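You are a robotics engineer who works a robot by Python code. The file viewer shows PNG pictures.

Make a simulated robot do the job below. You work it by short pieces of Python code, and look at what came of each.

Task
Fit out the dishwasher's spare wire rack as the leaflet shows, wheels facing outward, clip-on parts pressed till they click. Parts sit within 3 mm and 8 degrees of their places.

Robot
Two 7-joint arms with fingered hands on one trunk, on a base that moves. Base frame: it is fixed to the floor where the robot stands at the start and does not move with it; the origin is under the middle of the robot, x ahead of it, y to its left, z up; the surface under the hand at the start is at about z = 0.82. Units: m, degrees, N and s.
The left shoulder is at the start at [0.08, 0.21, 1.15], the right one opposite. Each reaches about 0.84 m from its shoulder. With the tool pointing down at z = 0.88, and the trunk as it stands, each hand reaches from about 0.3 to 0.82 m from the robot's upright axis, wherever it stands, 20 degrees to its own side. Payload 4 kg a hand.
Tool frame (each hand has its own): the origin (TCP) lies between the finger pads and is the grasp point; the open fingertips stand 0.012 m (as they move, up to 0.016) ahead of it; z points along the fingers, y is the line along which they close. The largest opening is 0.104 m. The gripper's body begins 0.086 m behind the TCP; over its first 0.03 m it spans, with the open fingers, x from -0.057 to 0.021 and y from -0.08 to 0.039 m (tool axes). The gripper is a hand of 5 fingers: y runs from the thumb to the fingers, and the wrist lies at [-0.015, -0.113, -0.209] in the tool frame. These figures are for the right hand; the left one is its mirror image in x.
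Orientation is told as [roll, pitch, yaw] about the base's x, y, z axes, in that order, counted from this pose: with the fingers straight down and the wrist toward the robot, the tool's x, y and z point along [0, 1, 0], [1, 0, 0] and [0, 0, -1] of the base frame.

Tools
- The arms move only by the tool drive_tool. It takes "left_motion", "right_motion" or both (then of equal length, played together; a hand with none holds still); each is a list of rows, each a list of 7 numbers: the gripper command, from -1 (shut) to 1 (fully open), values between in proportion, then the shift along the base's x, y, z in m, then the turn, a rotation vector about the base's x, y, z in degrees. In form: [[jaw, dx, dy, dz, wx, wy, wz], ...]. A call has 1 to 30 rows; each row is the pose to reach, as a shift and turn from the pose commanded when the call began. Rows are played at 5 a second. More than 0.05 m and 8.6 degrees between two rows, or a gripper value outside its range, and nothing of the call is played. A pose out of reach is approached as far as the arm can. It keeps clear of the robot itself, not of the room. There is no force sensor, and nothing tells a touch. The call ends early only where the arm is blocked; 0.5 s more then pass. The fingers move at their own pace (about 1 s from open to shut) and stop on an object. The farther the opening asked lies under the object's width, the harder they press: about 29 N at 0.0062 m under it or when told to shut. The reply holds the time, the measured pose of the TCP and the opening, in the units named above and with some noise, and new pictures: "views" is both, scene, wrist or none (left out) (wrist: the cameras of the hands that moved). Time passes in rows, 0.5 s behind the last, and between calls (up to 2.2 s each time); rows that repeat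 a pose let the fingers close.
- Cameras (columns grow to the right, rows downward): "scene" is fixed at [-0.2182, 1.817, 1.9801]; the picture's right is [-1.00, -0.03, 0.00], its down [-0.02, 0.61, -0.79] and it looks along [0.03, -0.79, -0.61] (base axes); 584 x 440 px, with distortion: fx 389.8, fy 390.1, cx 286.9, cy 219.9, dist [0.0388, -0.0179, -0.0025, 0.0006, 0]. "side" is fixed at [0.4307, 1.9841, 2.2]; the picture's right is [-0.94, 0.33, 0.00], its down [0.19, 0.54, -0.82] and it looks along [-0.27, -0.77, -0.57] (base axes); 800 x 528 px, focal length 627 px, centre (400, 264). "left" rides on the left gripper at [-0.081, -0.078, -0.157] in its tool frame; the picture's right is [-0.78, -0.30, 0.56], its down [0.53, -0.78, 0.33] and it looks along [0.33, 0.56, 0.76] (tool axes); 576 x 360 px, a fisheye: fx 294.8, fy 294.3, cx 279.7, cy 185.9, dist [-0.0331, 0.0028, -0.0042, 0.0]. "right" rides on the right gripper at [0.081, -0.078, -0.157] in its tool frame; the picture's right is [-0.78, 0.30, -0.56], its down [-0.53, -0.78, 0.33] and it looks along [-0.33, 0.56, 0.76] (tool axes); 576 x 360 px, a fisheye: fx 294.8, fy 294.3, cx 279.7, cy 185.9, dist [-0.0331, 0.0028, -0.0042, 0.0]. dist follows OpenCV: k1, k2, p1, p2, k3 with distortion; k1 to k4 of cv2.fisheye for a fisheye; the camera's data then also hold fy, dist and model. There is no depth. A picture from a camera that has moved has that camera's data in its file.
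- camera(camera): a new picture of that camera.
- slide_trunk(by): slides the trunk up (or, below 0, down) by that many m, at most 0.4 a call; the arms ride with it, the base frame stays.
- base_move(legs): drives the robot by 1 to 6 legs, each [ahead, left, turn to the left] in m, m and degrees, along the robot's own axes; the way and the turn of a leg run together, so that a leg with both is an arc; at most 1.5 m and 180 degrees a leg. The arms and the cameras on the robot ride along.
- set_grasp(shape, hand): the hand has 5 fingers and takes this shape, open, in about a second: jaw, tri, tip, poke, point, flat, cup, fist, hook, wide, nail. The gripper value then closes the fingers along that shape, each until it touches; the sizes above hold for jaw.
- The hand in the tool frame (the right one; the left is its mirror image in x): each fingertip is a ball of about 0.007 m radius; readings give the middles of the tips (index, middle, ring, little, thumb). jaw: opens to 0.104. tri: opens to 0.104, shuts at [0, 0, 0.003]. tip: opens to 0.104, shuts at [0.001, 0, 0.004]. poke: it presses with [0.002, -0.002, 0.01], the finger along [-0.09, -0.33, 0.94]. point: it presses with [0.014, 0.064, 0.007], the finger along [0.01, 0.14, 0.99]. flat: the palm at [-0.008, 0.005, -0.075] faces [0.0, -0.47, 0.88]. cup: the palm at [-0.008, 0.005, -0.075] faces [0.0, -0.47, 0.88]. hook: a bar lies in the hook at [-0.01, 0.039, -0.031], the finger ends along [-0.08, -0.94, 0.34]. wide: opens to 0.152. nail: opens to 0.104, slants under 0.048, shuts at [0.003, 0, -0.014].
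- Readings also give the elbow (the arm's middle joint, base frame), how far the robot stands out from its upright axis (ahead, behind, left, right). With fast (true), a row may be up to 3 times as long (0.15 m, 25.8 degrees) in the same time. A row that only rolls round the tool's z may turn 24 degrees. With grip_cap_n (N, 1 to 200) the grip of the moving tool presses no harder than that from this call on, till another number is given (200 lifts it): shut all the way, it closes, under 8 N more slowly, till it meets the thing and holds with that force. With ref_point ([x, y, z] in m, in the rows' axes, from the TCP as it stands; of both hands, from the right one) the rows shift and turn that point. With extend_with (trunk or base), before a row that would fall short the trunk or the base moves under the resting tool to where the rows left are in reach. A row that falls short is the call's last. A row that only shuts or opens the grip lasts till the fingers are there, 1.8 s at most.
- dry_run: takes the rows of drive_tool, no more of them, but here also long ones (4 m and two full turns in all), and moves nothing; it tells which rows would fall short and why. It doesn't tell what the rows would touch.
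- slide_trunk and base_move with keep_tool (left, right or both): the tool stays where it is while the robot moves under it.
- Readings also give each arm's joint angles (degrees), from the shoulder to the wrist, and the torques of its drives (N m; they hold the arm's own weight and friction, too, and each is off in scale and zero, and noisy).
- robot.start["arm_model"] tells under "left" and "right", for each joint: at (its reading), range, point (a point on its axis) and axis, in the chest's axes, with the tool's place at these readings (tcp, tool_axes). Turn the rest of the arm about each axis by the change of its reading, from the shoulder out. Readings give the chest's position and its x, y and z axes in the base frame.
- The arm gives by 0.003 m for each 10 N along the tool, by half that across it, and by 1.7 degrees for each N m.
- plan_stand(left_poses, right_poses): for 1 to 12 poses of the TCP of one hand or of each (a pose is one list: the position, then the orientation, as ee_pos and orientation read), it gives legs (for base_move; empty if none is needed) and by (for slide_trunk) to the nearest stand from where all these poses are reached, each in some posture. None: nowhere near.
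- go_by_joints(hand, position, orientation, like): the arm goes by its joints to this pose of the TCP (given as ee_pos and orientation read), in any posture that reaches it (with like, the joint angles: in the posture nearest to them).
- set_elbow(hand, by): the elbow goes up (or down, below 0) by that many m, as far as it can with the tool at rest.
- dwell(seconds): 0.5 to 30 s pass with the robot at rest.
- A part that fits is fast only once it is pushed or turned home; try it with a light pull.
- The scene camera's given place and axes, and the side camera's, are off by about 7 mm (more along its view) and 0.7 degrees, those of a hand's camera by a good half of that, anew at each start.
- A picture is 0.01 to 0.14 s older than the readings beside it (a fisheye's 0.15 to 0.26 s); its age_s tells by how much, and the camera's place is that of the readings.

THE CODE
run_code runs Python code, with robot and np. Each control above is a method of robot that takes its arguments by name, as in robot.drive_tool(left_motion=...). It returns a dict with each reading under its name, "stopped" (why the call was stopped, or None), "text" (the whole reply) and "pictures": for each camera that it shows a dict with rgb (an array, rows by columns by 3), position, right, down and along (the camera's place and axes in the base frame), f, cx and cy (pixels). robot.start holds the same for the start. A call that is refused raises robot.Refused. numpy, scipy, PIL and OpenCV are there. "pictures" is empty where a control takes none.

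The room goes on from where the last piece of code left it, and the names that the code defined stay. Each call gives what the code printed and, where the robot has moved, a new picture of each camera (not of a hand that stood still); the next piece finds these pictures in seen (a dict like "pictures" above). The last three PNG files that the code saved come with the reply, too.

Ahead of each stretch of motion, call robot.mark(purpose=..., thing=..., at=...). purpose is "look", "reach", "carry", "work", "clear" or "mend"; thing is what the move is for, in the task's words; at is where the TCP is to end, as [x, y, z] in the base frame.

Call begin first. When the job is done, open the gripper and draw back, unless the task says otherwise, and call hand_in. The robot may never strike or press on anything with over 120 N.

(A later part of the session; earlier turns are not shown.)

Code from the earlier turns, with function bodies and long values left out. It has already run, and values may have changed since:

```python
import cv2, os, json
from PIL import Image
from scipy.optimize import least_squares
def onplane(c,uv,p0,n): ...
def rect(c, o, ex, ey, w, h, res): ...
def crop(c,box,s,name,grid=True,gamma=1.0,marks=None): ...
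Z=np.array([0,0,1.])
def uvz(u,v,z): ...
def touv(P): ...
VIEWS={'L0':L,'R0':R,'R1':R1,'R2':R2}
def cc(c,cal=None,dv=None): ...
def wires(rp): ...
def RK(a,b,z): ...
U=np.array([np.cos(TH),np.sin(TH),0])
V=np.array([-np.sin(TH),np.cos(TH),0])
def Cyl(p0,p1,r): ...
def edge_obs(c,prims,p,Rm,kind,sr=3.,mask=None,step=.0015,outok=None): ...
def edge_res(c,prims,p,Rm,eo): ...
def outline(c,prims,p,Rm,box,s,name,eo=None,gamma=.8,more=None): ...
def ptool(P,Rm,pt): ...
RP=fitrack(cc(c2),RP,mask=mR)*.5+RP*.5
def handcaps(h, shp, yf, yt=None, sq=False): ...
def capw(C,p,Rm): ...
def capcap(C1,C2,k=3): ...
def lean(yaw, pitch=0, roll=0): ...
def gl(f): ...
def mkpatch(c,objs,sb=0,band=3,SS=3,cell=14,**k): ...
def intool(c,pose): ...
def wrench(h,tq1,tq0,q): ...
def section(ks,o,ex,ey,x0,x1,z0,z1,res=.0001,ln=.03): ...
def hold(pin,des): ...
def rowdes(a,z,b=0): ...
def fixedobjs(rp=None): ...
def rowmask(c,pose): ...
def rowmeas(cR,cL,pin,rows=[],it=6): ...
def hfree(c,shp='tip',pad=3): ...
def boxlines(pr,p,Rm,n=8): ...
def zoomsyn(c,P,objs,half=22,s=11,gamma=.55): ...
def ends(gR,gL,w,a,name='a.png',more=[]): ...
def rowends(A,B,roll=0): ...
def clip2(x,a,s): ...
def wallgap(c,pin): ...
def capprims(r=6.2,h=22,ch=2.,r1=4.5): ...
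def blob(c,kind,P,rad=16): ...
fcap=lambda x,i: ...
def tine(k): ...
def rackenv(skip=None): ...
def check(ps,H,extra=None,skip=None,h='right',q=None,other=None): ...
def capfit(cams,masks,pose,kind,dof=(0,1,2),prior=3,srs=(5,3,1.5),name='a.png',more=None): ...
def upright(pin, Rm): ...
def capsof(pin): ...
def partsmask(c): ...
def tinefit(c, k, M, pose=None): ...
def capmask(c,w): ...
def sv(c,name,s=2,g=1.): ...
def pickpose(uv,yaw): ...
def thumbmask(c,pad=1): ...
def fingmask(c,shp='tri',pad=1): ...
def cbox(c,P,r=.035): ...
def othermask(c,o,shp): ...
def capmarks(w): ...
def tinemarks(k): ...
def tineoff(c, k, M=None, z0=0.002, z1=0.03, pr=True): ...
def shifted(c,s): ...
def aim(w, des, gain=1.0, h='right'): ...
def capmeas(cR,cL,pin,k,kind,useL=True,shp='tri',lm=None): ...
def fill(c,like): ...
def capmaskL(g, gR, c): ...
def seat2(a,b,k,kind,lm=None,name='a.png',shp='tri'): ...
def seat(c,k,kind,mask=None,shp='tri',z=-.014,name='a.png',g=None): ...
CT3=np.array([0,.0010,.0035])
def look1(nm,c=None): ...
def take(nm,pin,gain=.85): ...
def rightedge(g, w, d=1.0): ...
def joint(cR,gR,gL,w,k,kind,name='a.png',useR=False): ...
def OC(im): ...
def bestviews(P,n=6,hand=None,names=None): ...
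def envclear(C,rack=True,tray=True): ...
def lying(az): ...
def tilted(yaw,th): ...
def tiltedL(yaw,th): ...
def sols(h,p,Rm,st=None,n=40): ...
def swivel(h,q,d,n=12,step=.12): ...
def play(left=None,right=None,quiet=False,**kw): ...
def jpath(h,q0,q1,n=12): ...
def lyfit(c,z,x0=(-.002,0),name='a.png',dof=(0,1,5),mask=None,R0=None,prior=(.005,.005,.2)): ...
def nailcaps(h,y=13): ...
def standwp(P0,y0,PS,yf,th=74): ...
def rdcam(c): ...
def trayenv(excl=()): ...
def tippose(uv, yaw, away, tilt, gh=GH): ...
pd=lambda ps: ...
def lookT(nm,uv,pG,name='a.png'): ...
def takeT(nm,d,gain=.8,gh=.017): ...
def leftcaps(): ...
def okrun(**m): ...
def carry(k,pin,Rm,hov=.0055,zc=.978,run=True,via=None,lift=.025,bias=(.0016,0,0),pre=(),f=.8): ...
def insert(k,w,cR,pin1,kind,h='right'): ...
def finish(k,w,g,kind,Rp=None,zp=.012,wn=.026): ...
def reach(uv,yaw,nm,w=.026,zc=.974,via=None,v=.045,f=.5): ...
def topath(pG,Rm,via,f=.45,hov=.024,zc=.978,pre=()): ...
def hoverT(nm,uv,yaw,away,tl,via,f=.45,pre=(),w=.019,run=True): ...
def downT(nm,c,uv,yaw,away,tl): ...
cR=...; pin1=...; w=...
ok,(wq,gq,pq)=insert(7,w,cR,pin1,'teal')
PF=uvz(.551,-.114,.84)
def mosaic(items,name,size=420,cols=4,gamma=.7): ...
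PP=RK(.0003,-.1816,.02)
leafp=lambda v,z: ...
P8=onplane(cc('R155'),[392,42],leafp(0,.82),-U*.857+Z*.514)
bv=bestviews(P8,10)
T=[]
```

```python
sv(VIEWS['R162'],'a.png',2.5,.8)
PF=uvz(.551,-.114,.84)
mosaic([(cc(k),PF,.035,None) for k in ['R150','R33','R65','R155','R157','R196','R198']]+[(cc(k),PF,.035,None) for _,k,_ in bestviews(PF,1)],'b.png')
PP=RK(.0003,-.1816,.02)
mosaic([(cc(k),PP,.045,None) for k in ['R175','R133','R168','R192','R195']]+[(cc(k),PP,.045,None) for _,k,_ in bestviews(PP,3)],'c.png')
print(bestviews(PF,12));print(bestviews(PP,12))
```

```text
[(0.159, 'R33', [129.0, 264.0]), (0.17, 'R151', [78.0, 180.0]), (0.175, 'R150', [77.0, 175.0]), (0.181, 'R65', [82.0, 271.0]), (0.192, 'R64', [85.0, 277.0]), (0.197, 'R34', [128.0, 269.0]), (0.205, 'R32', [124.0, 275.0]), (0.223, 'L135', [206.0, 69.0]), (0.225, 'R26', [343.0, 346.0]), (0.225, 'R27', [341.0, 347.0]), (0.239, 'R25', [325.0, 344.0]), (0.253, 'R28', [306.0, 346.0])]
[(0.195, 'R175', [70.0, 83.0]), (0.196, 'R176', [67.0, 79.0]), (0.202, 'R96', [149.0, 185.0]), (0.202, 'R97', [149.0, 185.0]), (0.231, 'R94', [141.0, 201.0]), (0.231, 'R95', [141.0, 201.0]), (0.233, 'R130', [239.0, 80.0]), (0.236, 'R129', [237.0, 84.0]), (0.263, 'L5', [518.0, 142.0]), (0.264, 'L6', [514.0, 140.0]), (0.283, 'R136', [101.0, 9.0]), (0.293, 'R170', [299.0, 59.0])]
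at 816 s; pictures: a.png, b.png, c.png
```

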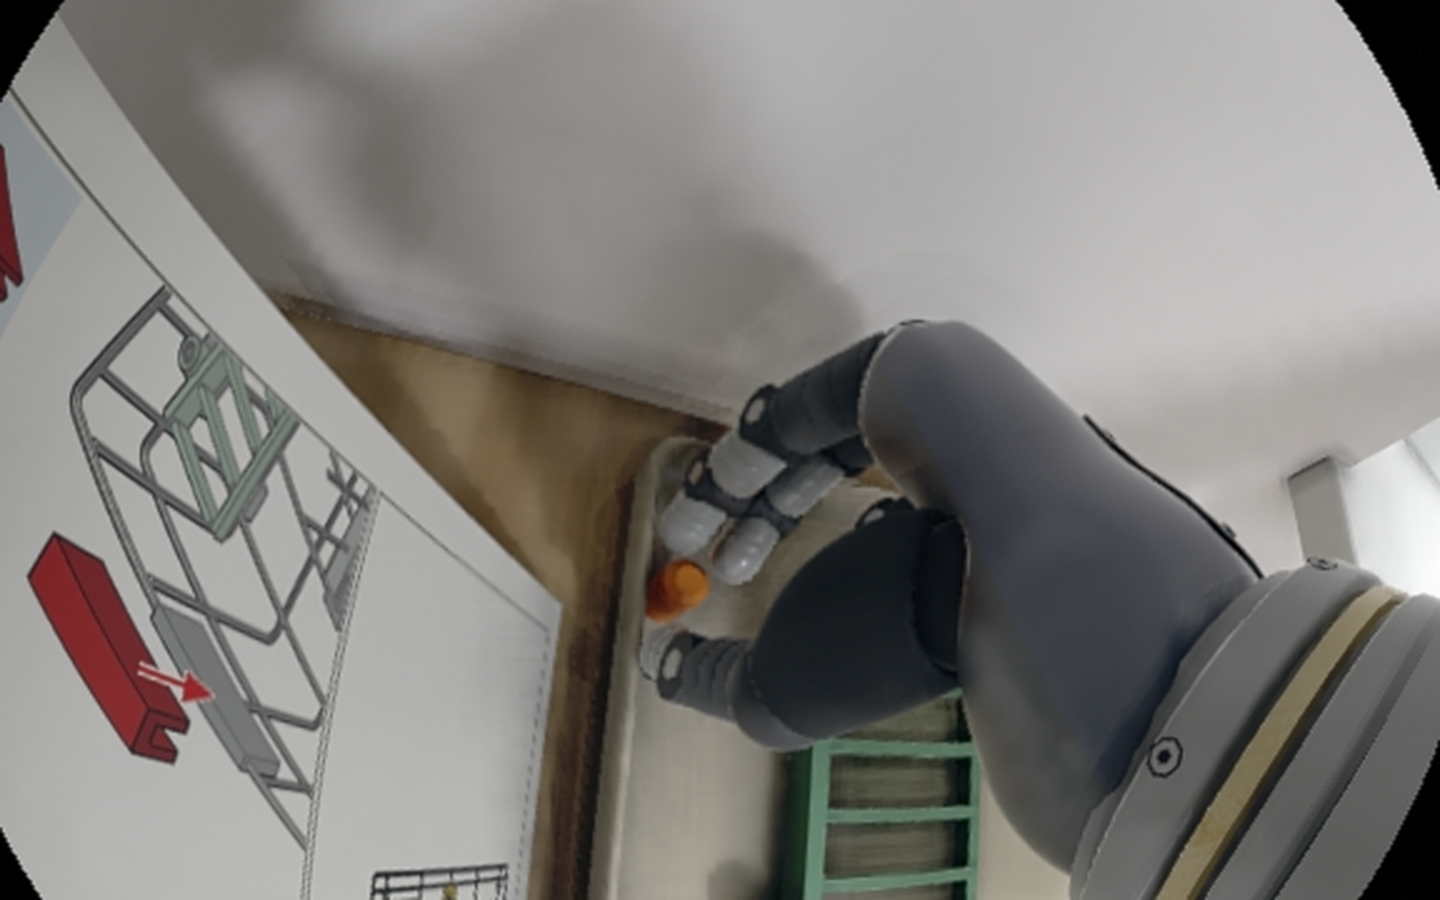

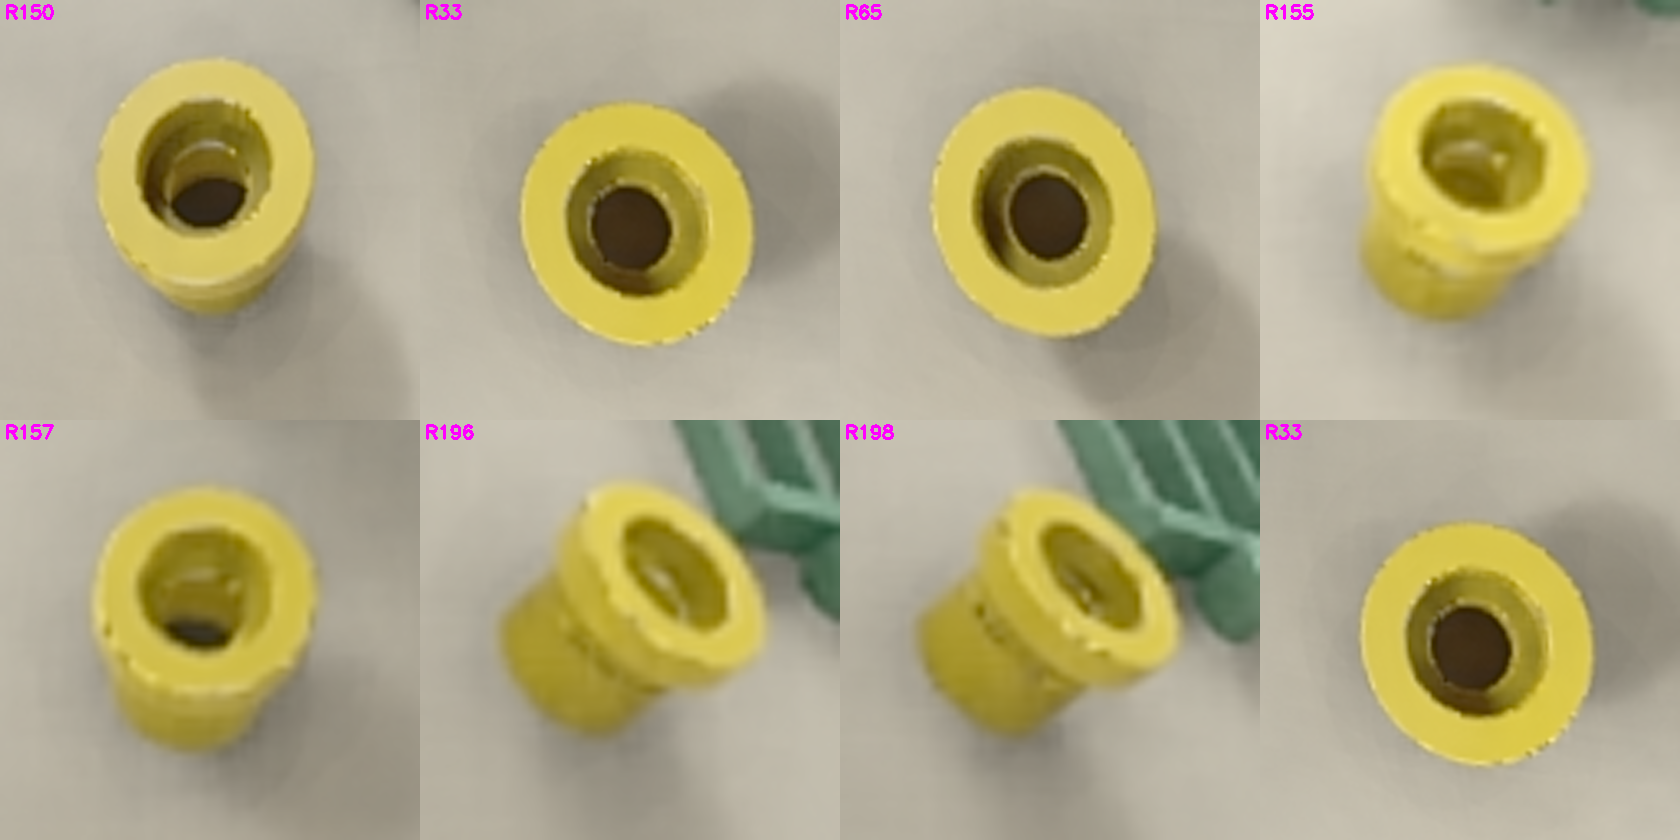

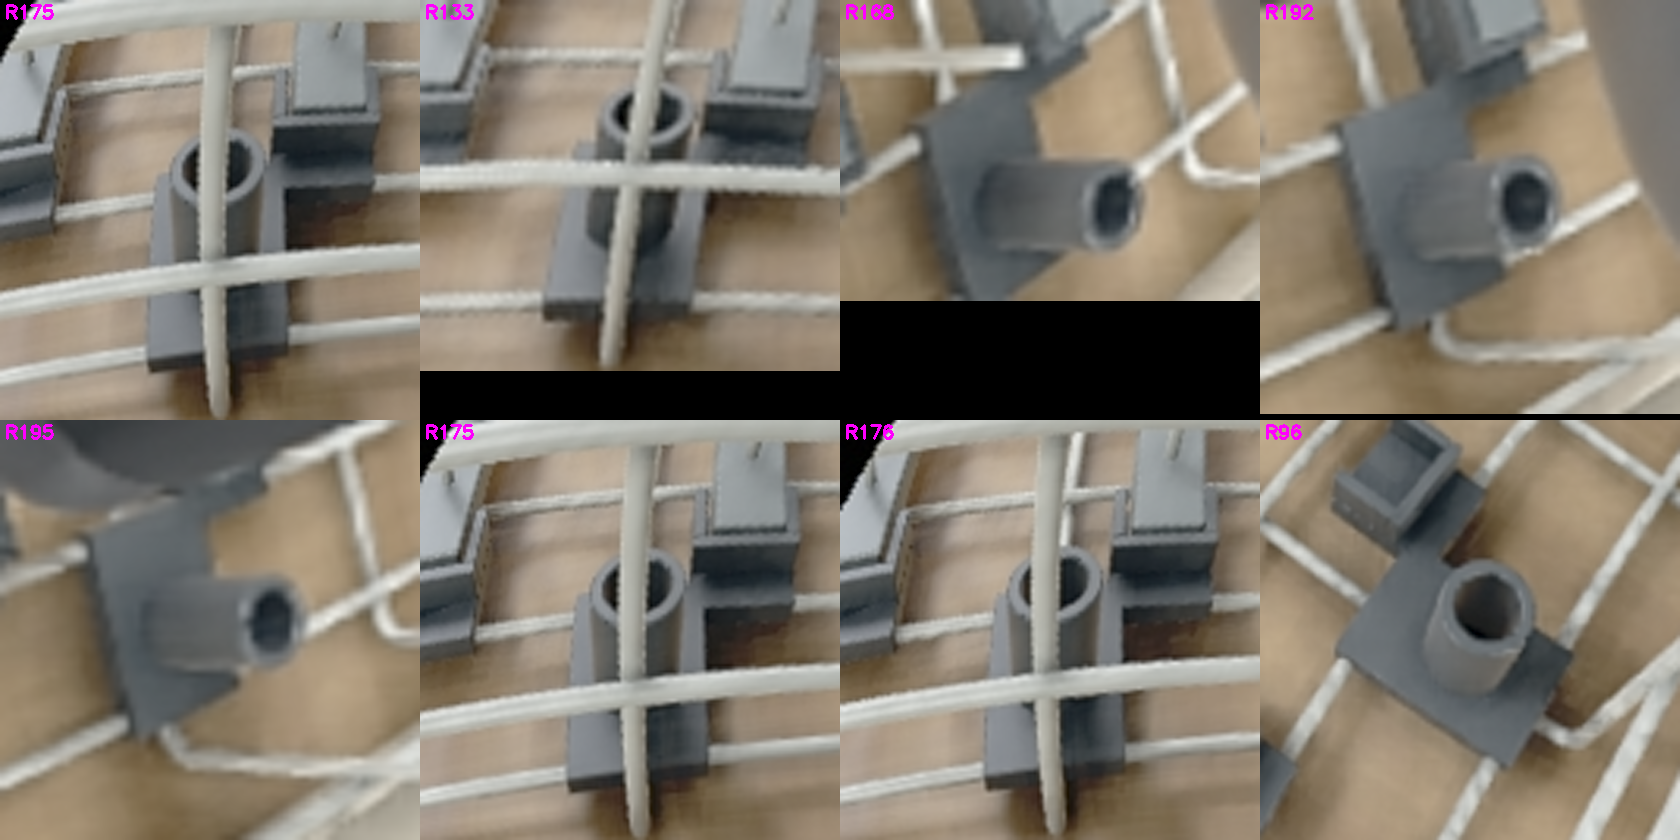

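```python
def funp(rb,rf,h1,h2): return [Cyl([0,0,0],[0,0,h1+.0002],rb),Cyl([0,0,h1],[0,0,h2],rf)]
ks=['R150','R33','R65','R155','R157','R196','R198','R151','R64','R156','R197']
cs=[rdcam(k) if 'read' in VIEWS[k] else cc(k) for k in ks];[c.update(name=k) for c,k in zip(cs,ks)]
x=np.r_[.551,-.114,.014,.018,.021,.028,np.zeros(3*len(cs))]
def mk_(x,i): return funp(*x[2:6]),uvz(x[0],x[1],.824)+x[6+3*i:9+3*i]
for sr in(8,5,3,1.5):
    E=[edge_obs(c,*mk_(x,i),np.eye(3),'yellow',sr,None,.001,None) for i,c in enumerate(cs)]
    r=least_squares(lambda x:np.concatenate([edge_res(c,*mk_(x,i),np.eye(3),e)/.4 for i,(c,e) in enumerate(zip(cs,E))]+[x[6:]/.001]),x,loss='cauchy',x_scale=.001);x=r.x
print((x[:6]*1e3).round(2),(x[6:].reshape(-1,3)*1e3).round(1))
T=[]
for i,c in enumerate(cs[:8]):
    pr_,p_=mk_(x,i);b,s=cbox(c,p_+Z*.015,.03);o=outline(c,pr_,p_,np.eye(3),b,s*.5,'a.png',E[i]);T.append(np.pad(o,((0,404-o.shape[0]),(0,404-o.shape[1]),(0,0))))
Image.fromarray(np.vstack([np.hstack(T[:4]),np.hstack(T[4:])])).save('a.png');FUNX=x.copy()
```

```text
[ 548.74 -112.99   13.41   17.54   22.6    29.7 ] [[-0.6 -0.9  2. ]
 [-2.3 -0.4  2.4]
 [ 1.4 -2.1  3.1]
 [-1.4  0.4 -0.8]
 [-0.7  0.8 -0.1]
 [ 1.3  0.1  0.2]
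 [-0.6  0.6  0. ]
 [ 0.6 -1.2  1.7]
 [ 1.1 -1.8  3.4]
 [ 0.3  0.4 -0.4]
 [ 0.1  0.6 -0. ]]
at 816 s; pictures: a.png
```

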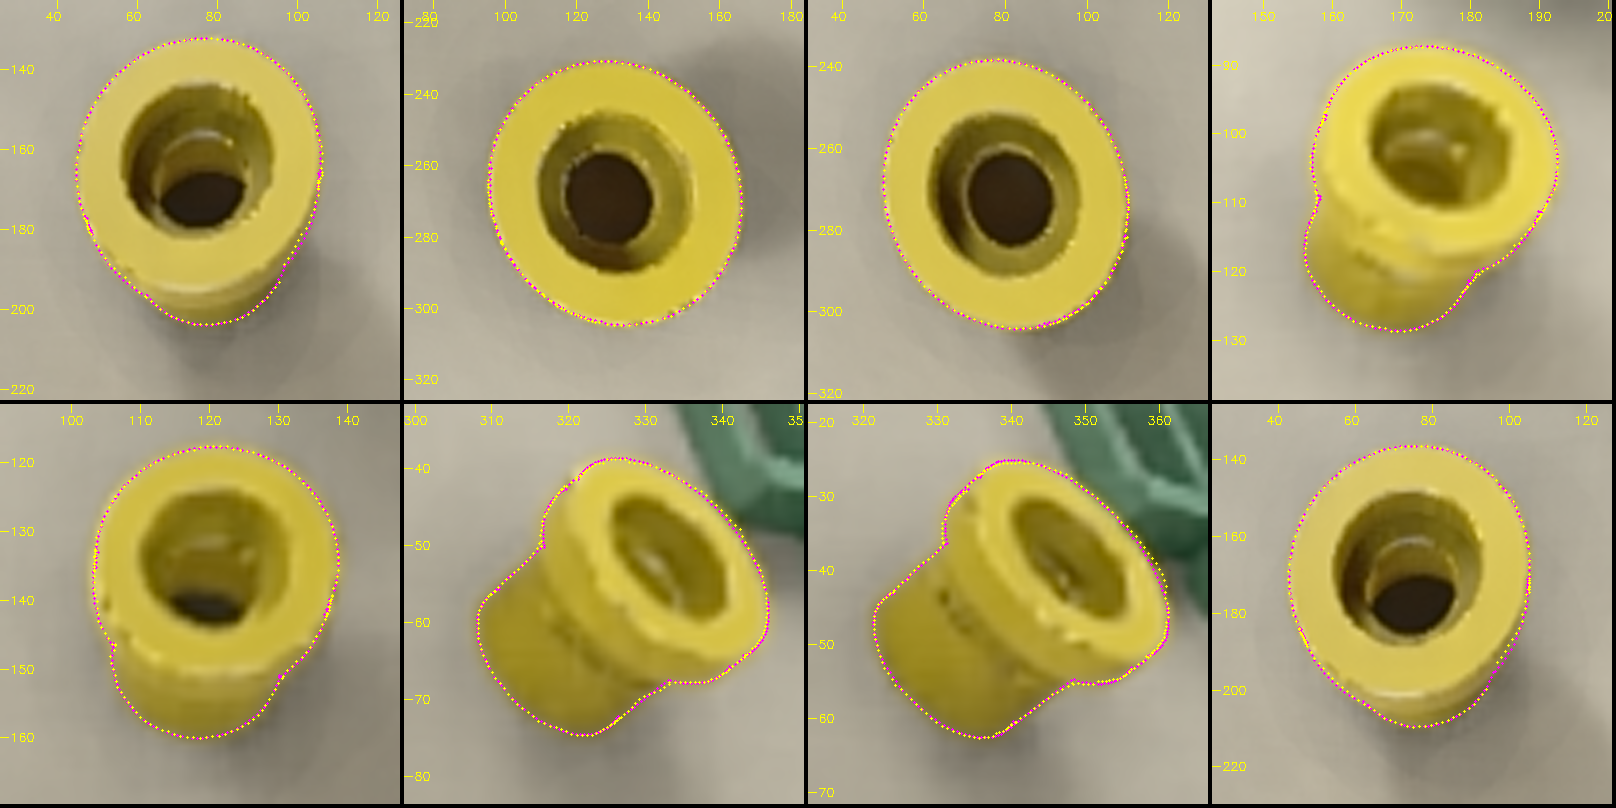

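```python
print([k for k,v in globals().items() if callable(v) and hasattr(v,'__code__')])
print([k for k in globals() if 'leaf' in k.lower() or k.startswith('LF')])
for P in [uvz(.85,-.2,.85),uvz(.87,-.1,.88),uvz(.87,0,.88)]: print(bestviews(P,10))
```

```text
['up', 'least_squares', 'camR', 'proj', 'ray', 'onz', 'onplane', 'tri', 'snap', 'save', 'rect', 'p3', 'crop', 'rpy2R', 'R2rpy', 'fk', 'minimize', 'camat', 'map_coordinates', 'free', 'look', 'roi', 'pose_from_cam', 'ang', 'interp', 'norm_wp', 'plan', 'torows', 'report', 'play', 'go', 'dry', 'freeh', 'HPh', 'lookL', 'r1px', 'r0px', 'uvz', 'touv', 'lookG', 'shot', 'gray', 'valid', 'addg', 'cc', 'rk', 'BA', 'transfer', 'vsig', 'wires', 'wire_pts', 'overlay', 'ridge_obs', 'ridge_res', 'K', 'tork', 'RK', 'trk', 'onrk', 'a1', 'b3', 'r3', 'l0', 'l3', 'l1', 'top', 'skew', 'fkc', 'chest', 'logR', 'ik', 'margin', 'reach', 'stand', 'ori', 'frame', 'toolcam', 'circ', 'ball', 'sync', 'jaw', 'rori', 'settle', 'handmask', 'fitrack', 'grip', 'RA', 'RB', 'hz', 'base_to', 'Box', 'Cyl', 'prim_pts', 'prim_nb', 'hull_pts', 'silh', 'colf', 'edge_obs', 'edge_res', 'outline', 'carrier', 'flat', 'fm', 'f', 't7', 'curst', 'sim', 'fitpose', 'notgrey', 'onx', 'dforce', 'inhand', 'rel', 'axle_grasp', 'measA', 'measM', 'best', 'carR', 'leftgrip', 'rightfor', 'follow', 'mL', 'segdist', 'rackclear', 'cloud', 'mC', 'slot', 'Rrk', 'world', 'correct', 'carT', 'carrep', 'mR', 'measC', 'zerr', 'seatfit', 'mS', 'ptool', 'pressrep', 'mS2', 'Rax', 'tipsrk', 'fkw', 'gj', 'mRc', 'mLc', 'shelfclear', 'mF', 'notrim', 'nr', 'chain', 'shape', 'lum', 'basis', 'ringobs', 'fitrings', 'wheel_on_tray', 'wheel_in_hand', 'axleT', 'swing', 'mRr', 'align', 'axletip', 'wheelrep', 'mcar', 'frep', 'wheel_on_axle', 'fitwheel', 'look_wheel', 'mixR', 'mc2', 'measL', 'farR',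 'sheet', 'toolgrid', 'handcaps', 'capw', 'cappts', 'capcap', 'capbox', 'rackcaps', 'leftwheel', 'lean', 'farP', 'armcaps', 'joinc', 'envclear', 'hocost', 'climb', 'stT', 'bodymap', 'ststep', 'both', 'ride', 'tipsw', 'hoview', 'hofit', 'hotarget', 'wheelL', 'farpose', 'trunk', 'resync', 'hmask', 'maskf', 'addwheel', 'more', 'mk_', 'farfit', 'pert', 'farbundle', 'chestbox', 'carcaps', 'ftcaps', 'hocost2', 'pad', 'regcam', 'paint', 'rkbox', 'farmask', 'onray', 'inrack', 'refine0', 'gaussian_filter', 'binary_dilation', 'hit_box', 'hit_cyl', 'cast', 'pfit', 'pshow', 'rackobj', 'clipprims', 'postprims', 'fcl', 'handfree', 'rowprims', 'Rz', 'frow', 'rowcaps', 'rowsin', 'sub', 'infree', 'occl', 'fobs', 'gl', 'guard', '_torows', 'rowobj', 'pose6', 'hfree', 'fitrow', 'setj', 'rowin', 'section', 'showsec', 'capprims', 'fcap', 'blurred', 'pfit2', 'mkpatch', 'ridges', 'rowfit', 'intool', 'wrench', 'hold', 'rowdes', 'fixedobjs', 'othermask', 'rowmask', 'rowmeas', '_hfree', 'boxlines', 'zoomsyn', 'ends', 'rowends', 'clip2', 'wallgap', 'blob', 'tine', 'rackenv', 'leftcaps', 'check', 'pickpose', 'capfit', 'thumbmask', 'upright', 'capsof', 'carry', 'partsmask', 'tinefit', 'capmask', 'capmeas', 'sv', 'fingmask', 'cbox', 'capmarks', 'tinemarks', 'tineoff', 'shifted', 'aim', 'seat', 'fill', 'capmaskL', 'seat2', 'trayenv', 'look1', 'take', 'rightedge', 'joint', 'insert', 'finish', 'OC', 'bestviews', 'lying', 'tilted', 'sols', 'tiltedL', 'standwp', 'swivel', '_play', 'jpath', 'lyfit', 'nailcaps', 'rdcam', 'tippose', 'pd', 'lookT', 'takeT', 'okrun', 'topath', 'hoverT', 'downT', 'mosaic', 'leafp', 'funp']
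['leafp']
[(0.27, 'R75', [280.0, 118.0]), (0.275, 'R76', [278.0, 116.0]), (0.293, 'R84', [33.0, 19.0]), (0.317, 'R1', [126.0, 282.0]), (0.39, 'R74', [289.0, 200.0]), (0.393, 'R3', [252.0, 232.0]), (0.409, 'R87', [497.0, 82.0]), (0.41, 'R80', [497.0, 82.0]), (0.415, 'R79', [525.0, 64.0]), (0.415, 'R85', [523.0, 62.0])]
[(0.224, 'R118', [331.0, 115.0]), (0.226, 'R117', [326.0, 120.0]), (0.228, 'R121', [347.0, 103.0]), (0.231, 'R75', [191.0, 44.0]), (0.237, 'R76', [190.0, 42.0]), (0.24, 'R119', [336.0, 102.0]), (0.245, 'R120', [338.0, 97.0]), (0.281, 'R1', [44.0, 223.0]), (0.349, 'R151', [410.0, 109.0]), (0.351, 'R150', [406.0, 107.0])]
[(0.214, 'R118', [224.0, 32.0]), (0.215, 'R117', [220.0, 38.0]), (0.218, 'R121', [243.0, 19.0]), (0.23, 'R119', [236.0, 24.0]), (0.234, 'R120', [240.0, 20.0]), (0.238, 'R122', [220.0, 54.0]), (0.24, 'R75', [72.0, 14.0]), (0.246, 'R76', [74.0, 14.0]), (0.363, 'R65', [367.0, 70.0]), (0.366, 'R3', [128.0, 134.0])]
at 816 s; pictures: none, as the robot has not moved
```

```python
e2=(U*.6+Z)/np.hypot(.6,1);T=[]
for k in ['R75','R1','R118','R84']:
    im=rect(cc(k),uvz(.83,.08,.82)+e2*.28,-V,-e2,.44,.29,.0005);T.append(np.clip(im,0,255).astype(np.uint8))
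Image.fromarray(np.vstack([np.hstack(T[:2]),np.hstack(T[2:])])).save('a.png')
```

```text
at 816 s; pictures: a.png
```

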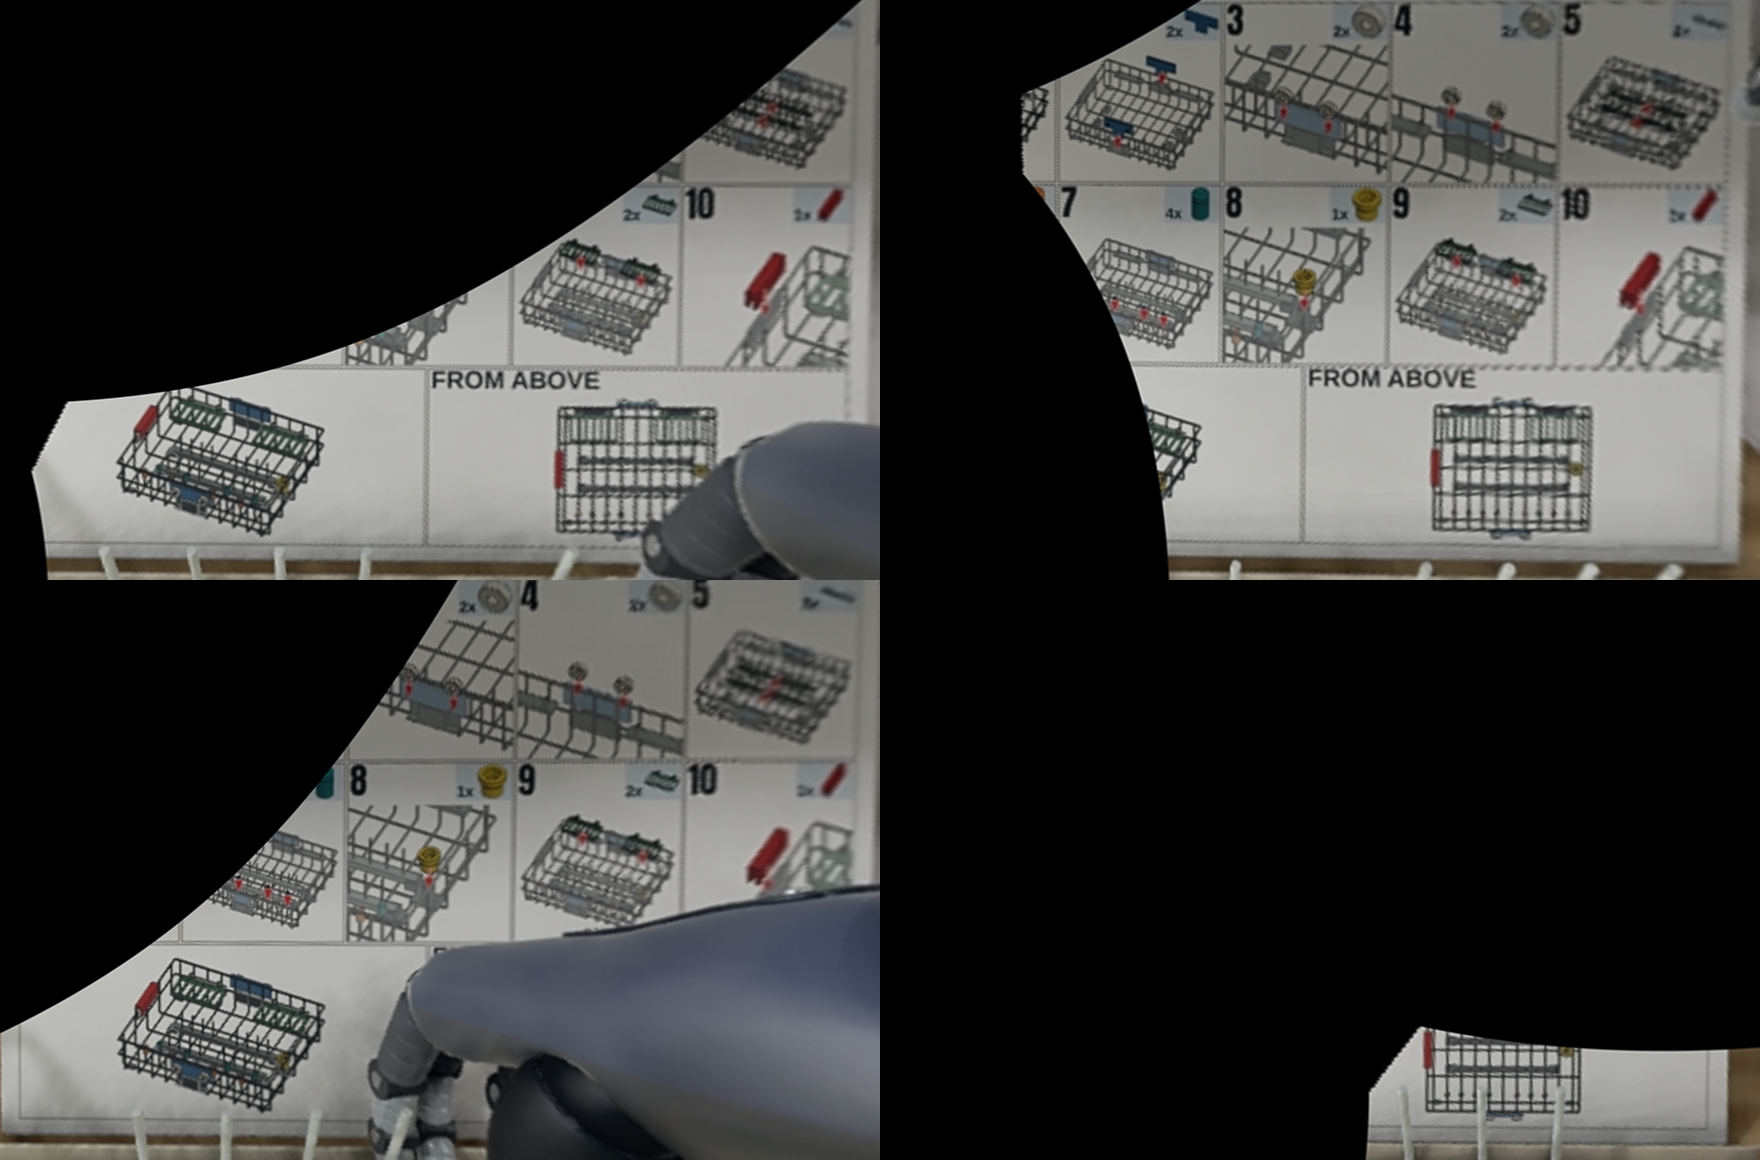

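```python
def lf(k,x0,y0,x1,y1,res=.00012):
    im=rect(cc(k),uvz(.83,.08,.82)+e2*(.28-y0*.0005)-V*x0*.0005,-V,-e2,(x1-x0)*.0005,(y1-y0)*.0005,res);return (255*(np.clip(im,0,255)/255)**.8).astype(np.uint8)
Image.fromarray(np.hstack([lf('R118',345,180,690,365),])).save('a.png')
Image.fromarray(np.hstack([lf('R75',510,180,690,365),lf('R75',545,370,725,555)])).save('b.png')
Image.fromarray(np.hstack([lf('R118',100,370,340,545,.0001)])).save('c.png')
```

```text
at 816 s; pictures: a.png, b.png, c.png
```

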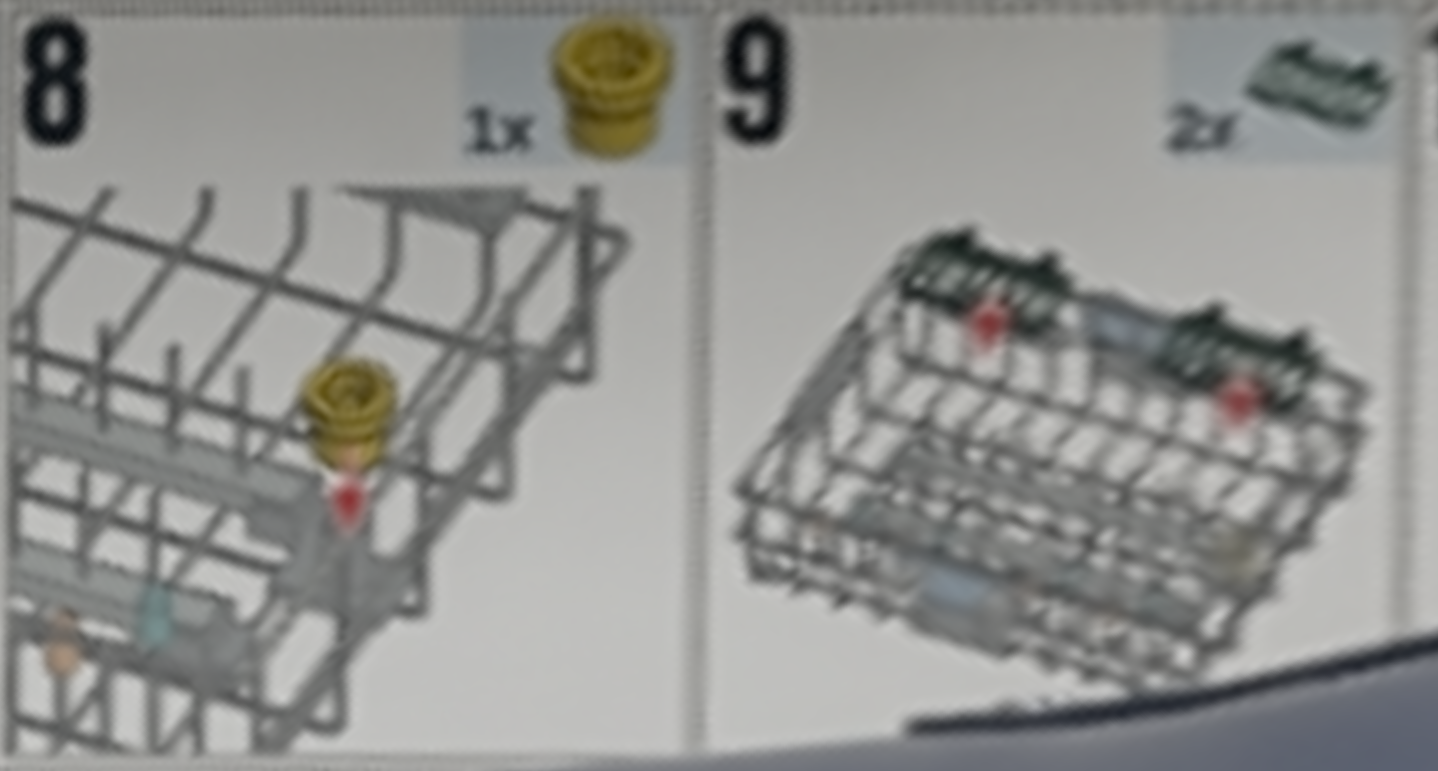

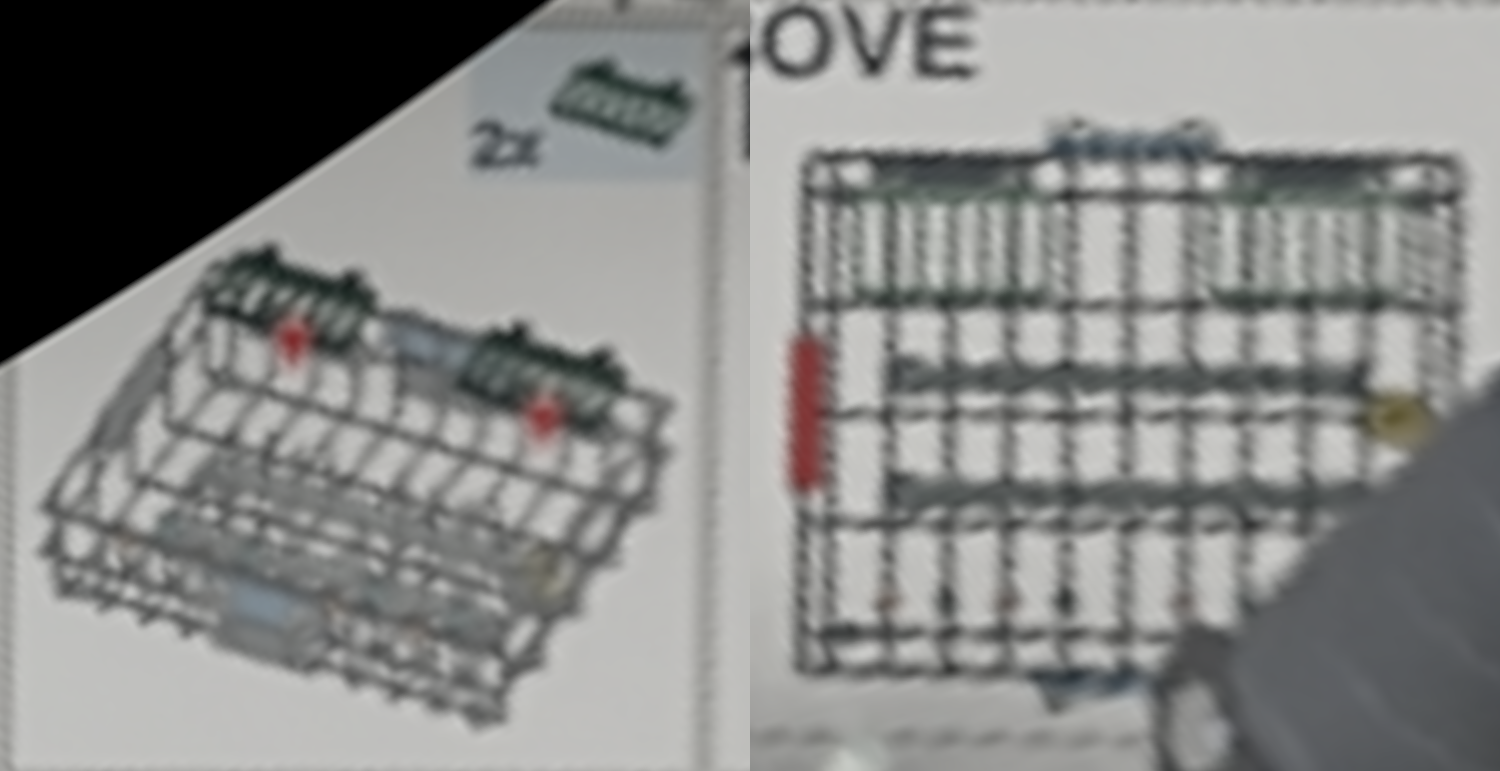

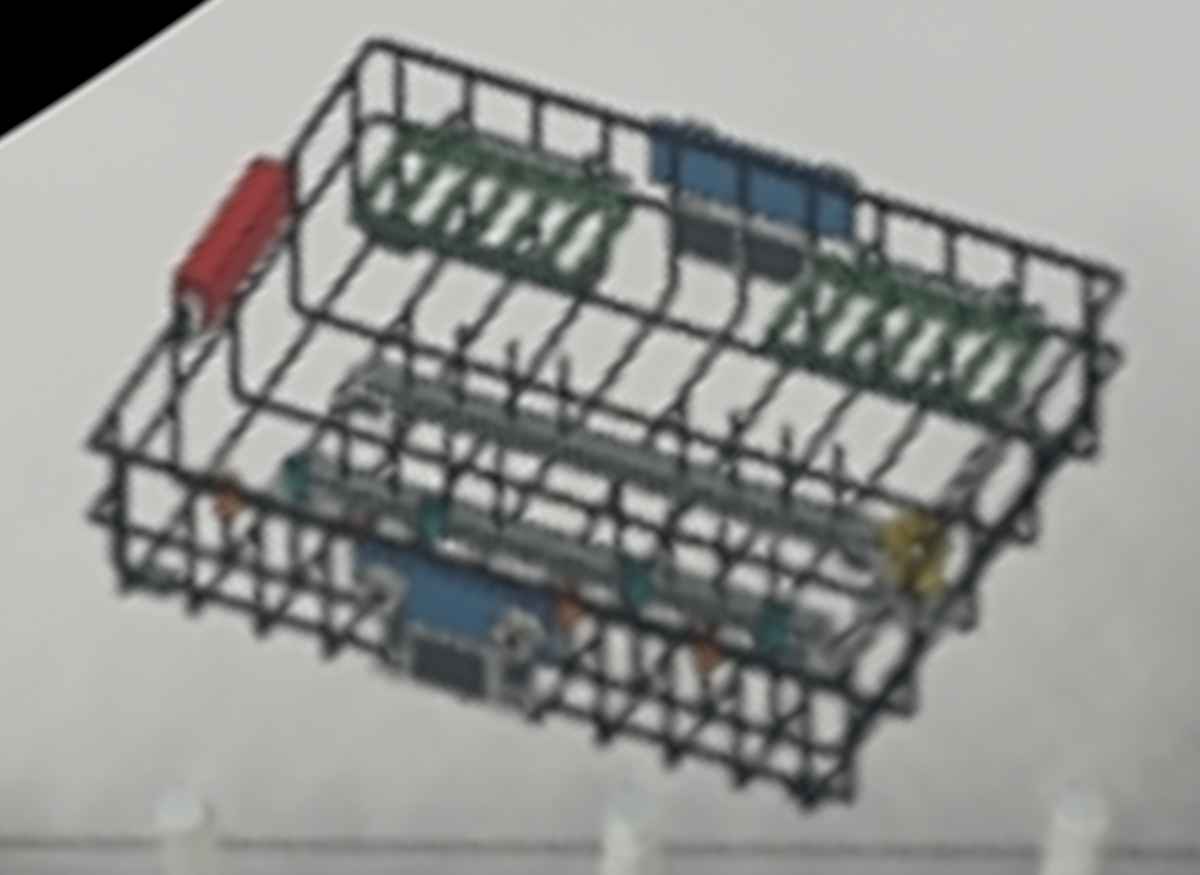

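```python
POST=np.array([.0003,-.1816,.0337]);E=rackenv()
print([ (w[0],(np.array(w[1])*1e3).round(0).tolist(),(np.array(w[2])*1e3).round(0).tolist()) for w in wires(RP) if w[1][1]<-.19 and w[2][1]<-.19 and abs(w[1][0]+w[2][0])<.2])
for h in('right','left'):
    H=handcaps(h,'tri',25,28);out=[]
    for yaw in range(-90,136,15):
        row=[]
        for pt in(-25,-15,-8,0,8,15,25):
            for ro in(-20,-10,0,10,20):
                Rm=lean(yaw,pt,ro);p=ptool(RK(POST[0],POST[1],.046),Rm,CT3);d=capcap(capw(H,p,Rm),E,1)[0];row.append((d[2],pt,ro,d[0],d[1]))
        ok=[r for r in row if r[0]>2.5]
        print(h,yaw,'upright',[r for r in row if r[1]==0 and r[2]==0][0],'least lean',min(ok,key=lambda r:np.hypot(r[1],r[2])) if ok else max(row))
```

```text
[('x', [-161.0, -200.0, 0.0], [161.0, -200.0, 0.0]), ('lv', [-75.0, -215.0, 12.0], [-75.0, -215.0, 95.0]), ('lv', [0.0, -215.0, 12.0], [0.0, -215.0, 95.0]), ('lv', [75.0, -215.0, 12.0], [75.0, -215.0, 95.0]), ('top', [-164.0, -218.0, 103.0], [164.0, -218.0, 103.0]), ('mid', [-164.0, -218.0, 50.0], [164.0, -218.0, 50.0])]
right -90 upright (-8.7, 0, 0, 'md2', 'top') least lean (4.4, 25, 0, 'md1', 'lv')
right -75 upright (-9.8, 0, 0, 'md2', 'top') least lean (2.1, 25, -20, 'md0', 'lv')
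right -60 upright (-9.4, 0, 0, 'rg2', 'top') least lean (2.2, 25, -20, 'md0', 'lv')
right -45 upright (-9.2, 0, 0, 'rg2', 'top') least lean (4.9, 15, -20, 'rg2', 'lv')
right -30 upright (-9.4, 0, 0, 'rg2', 'top') least lean (5.3, 15, -20, 'lt2', 'top')
right -15 upright (-8.8, 0, 0, 'lt0', 'top') least lean (3.4, 15, -20, 'lt2', 'top')
right 0 upright (-8.1, 0, 0, 'lt0', 'top') least lean (2.7, 8, -20, 'lt2', 'top')
right 15 upright (-9.0, 0, 0, 'lt2', 'top') least lean (7.2, 0, -20, 'lt1', 'top')
right 30 upright (-8.8, 0, 0, 'lt0', 'top') least lean (2.7, -8, -10, 'lt1', 'top')
right 45 upright (-14.7, 0, 0, 'th2', 'top') least lean (4.1, -15, -10, 'th2', 'top')
right 60 upright (-16.0, 0, 0, 'th2', 'top') least lean (2.9, -25, -10, 'md2', 'rowtine')
right 75 upright (-12.8, 0, 0, 'th2', 'top') least lean (0.1, -25, -20, 'th0', 'lv')
right 90 upright (-12.3, 0, 0, 'th2', 'top') least lean (-3.2, -25, 10, 'th0', 'lv')
right 105 upright (-13.4, 0, 0, 'th2', 'top') least lean (0.3, -25, 20, 'rg2', 'rowtine')
right 120 upright (-17.4, 0, 0, 'th2', 'top') least lean (5.7, -25, 0, 'th0', 'mid')
right 135 upright (-12.0, 0, 0, 'th2', 'top') least lean (4.6, -15, 10, 'lt2', 'rowtine')
left -90 upright (-8.7, 0, 0, 'md2', 'top') least lean (4.4, 25, 0, 'ix1', 'lv')
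left -75 upright (-9.7, 0, 0, 'ix1', 'lv') least lean (2.1, 25, -20, 'ix0', 'lv')
left -60 upright (-8.3, 0, 0, 'ix2', 'top') least lean (2.2, 25, -20, 'ix0', 'lv')
left -45 upright (-5.4, 0, 0, 'ix2', 'top') least lean (4.0, 8, -10, 'ix0', 'mid')
left -30 upright (-0.5, 0, 0, 'ix2', 'top') least lean (2.9, 8, 0, 'ix2', 'top')
left -15 upright (6.1, 0, 0, 'ix2', 'top') least lean (6.1, 0, 0, 'ix2', 'top')
left 0 upright (14.0, 0, 0, 'ix2', 'top') least lean (14.0, 0, 0, 'ix2', 'top')
left 15 upright (7.9, 0, 0, 'th2', 'top') least lean (7.9, 0, 0, 'th2', 'top')
left 30 upright (-2.8, 0, 0, 'th2', 'top') least lean (5.6, 0, -10, 'th2', 'top')
left 45 upright (-12.0, 0, 0, 'th2', 'top') least lean (3.1, -15, -10, 'md2', 'rowtine')
left 60 upright (-17.4, 0, 0, 'th2', 'top') least lean (3.7, -25, -10, 'ix2', 'rowtine')
left 75 upright (-13.4, 0, 0, 'th2', 'top') least lean (0.1, -25, -20, 'th0', 'lv')
left 90 upright (-12.3, 0, 0, 'th2', 'top') least lean (-3.2, -25, 20, 'th0', 'lv')
left 105 upright (-12.8, 0, 0, 'th2', 'top') least lean (0.5, -25, 20, 'th0', 'lv')
left 120 upright (-16.0, 0, 0, 'th2', 'top') least lean (4.5, -25, 0, 'th1', 'lv')
left 135 upright (-14.7, 0, 0, 'th2', 'top') least lean (4.1, -15, 10, 'th2', 'top')
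at 816 s; pictures: none, as the robot has not moved
```

```python
PA=uvz(.655,-.025,.832);PB=uvz(.715,-.288,.832)
print(bestviews(PA,14));print(bestviews(PB,14))
mosaic([(cc(k),PA,.09,None) for k in ['R133','R135','R136','L126','L128','L130']],'a.png',size=600,cols=3)
mosaic([(cc(k),PB,.09,None) for k in ['R84','R181','R182','R75','R155','R196']],'b.png',size=600,cols=3)
```

```text
[(0.156, 'L130', [414.0, 166.0]), (0.156, 'L131', [414.0, 165.0]), (0.16, 'L129', [412.0, 165.0]), (0.164, 'R121', [76.0, 337.0]), (0.166, 'L132', [419.0, 175.0]), (0.166, 'L133', [418.0, 175.0]), (0.166, 'L134', [419.0, 175.0]), (0.171, 'R120', [90.0, 317.0]), (0.173, 'R119', [86.0, 325.0]), (0.173, 'R135', [126.0, 225.0]), (0.174, 'R134', [129.0, 227.0]), (0.193, 'L128', [426.0, 195.0]), (0.193, 'R136', [123.0, 233.0]), (0.203, 'R122', [82.0, 332.0])]
[(0.194, 'R182', [200.0, 129.0]), (0.194, 'R183', [200.0, 129.0]), (0.214, 'R181', [189.0, 142.0]), (0.229, 'R84', [143.0, 139.0]), (0.234, 'R163', [359.0, 326.0]), (0.237, 'R162', [358.0, 325.0]), (0.249, 'R164', [333.0, 328.0]), (0.25, 'R161', [338.0, 326.0]), (0.26, 'R151', [364.0, 341.0]), (0.261, 'R150', [359.0, 336.0]), (0.308, 'R33', [319.0, 92.0]), (0.316, 'R120', [400.0, 350.0]), (0.331, 'R34', [299.0, 111.0]), (0.333, 'R32', [294.0, 116.0])]
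at 816 s; pictures: a.png, b.png
```

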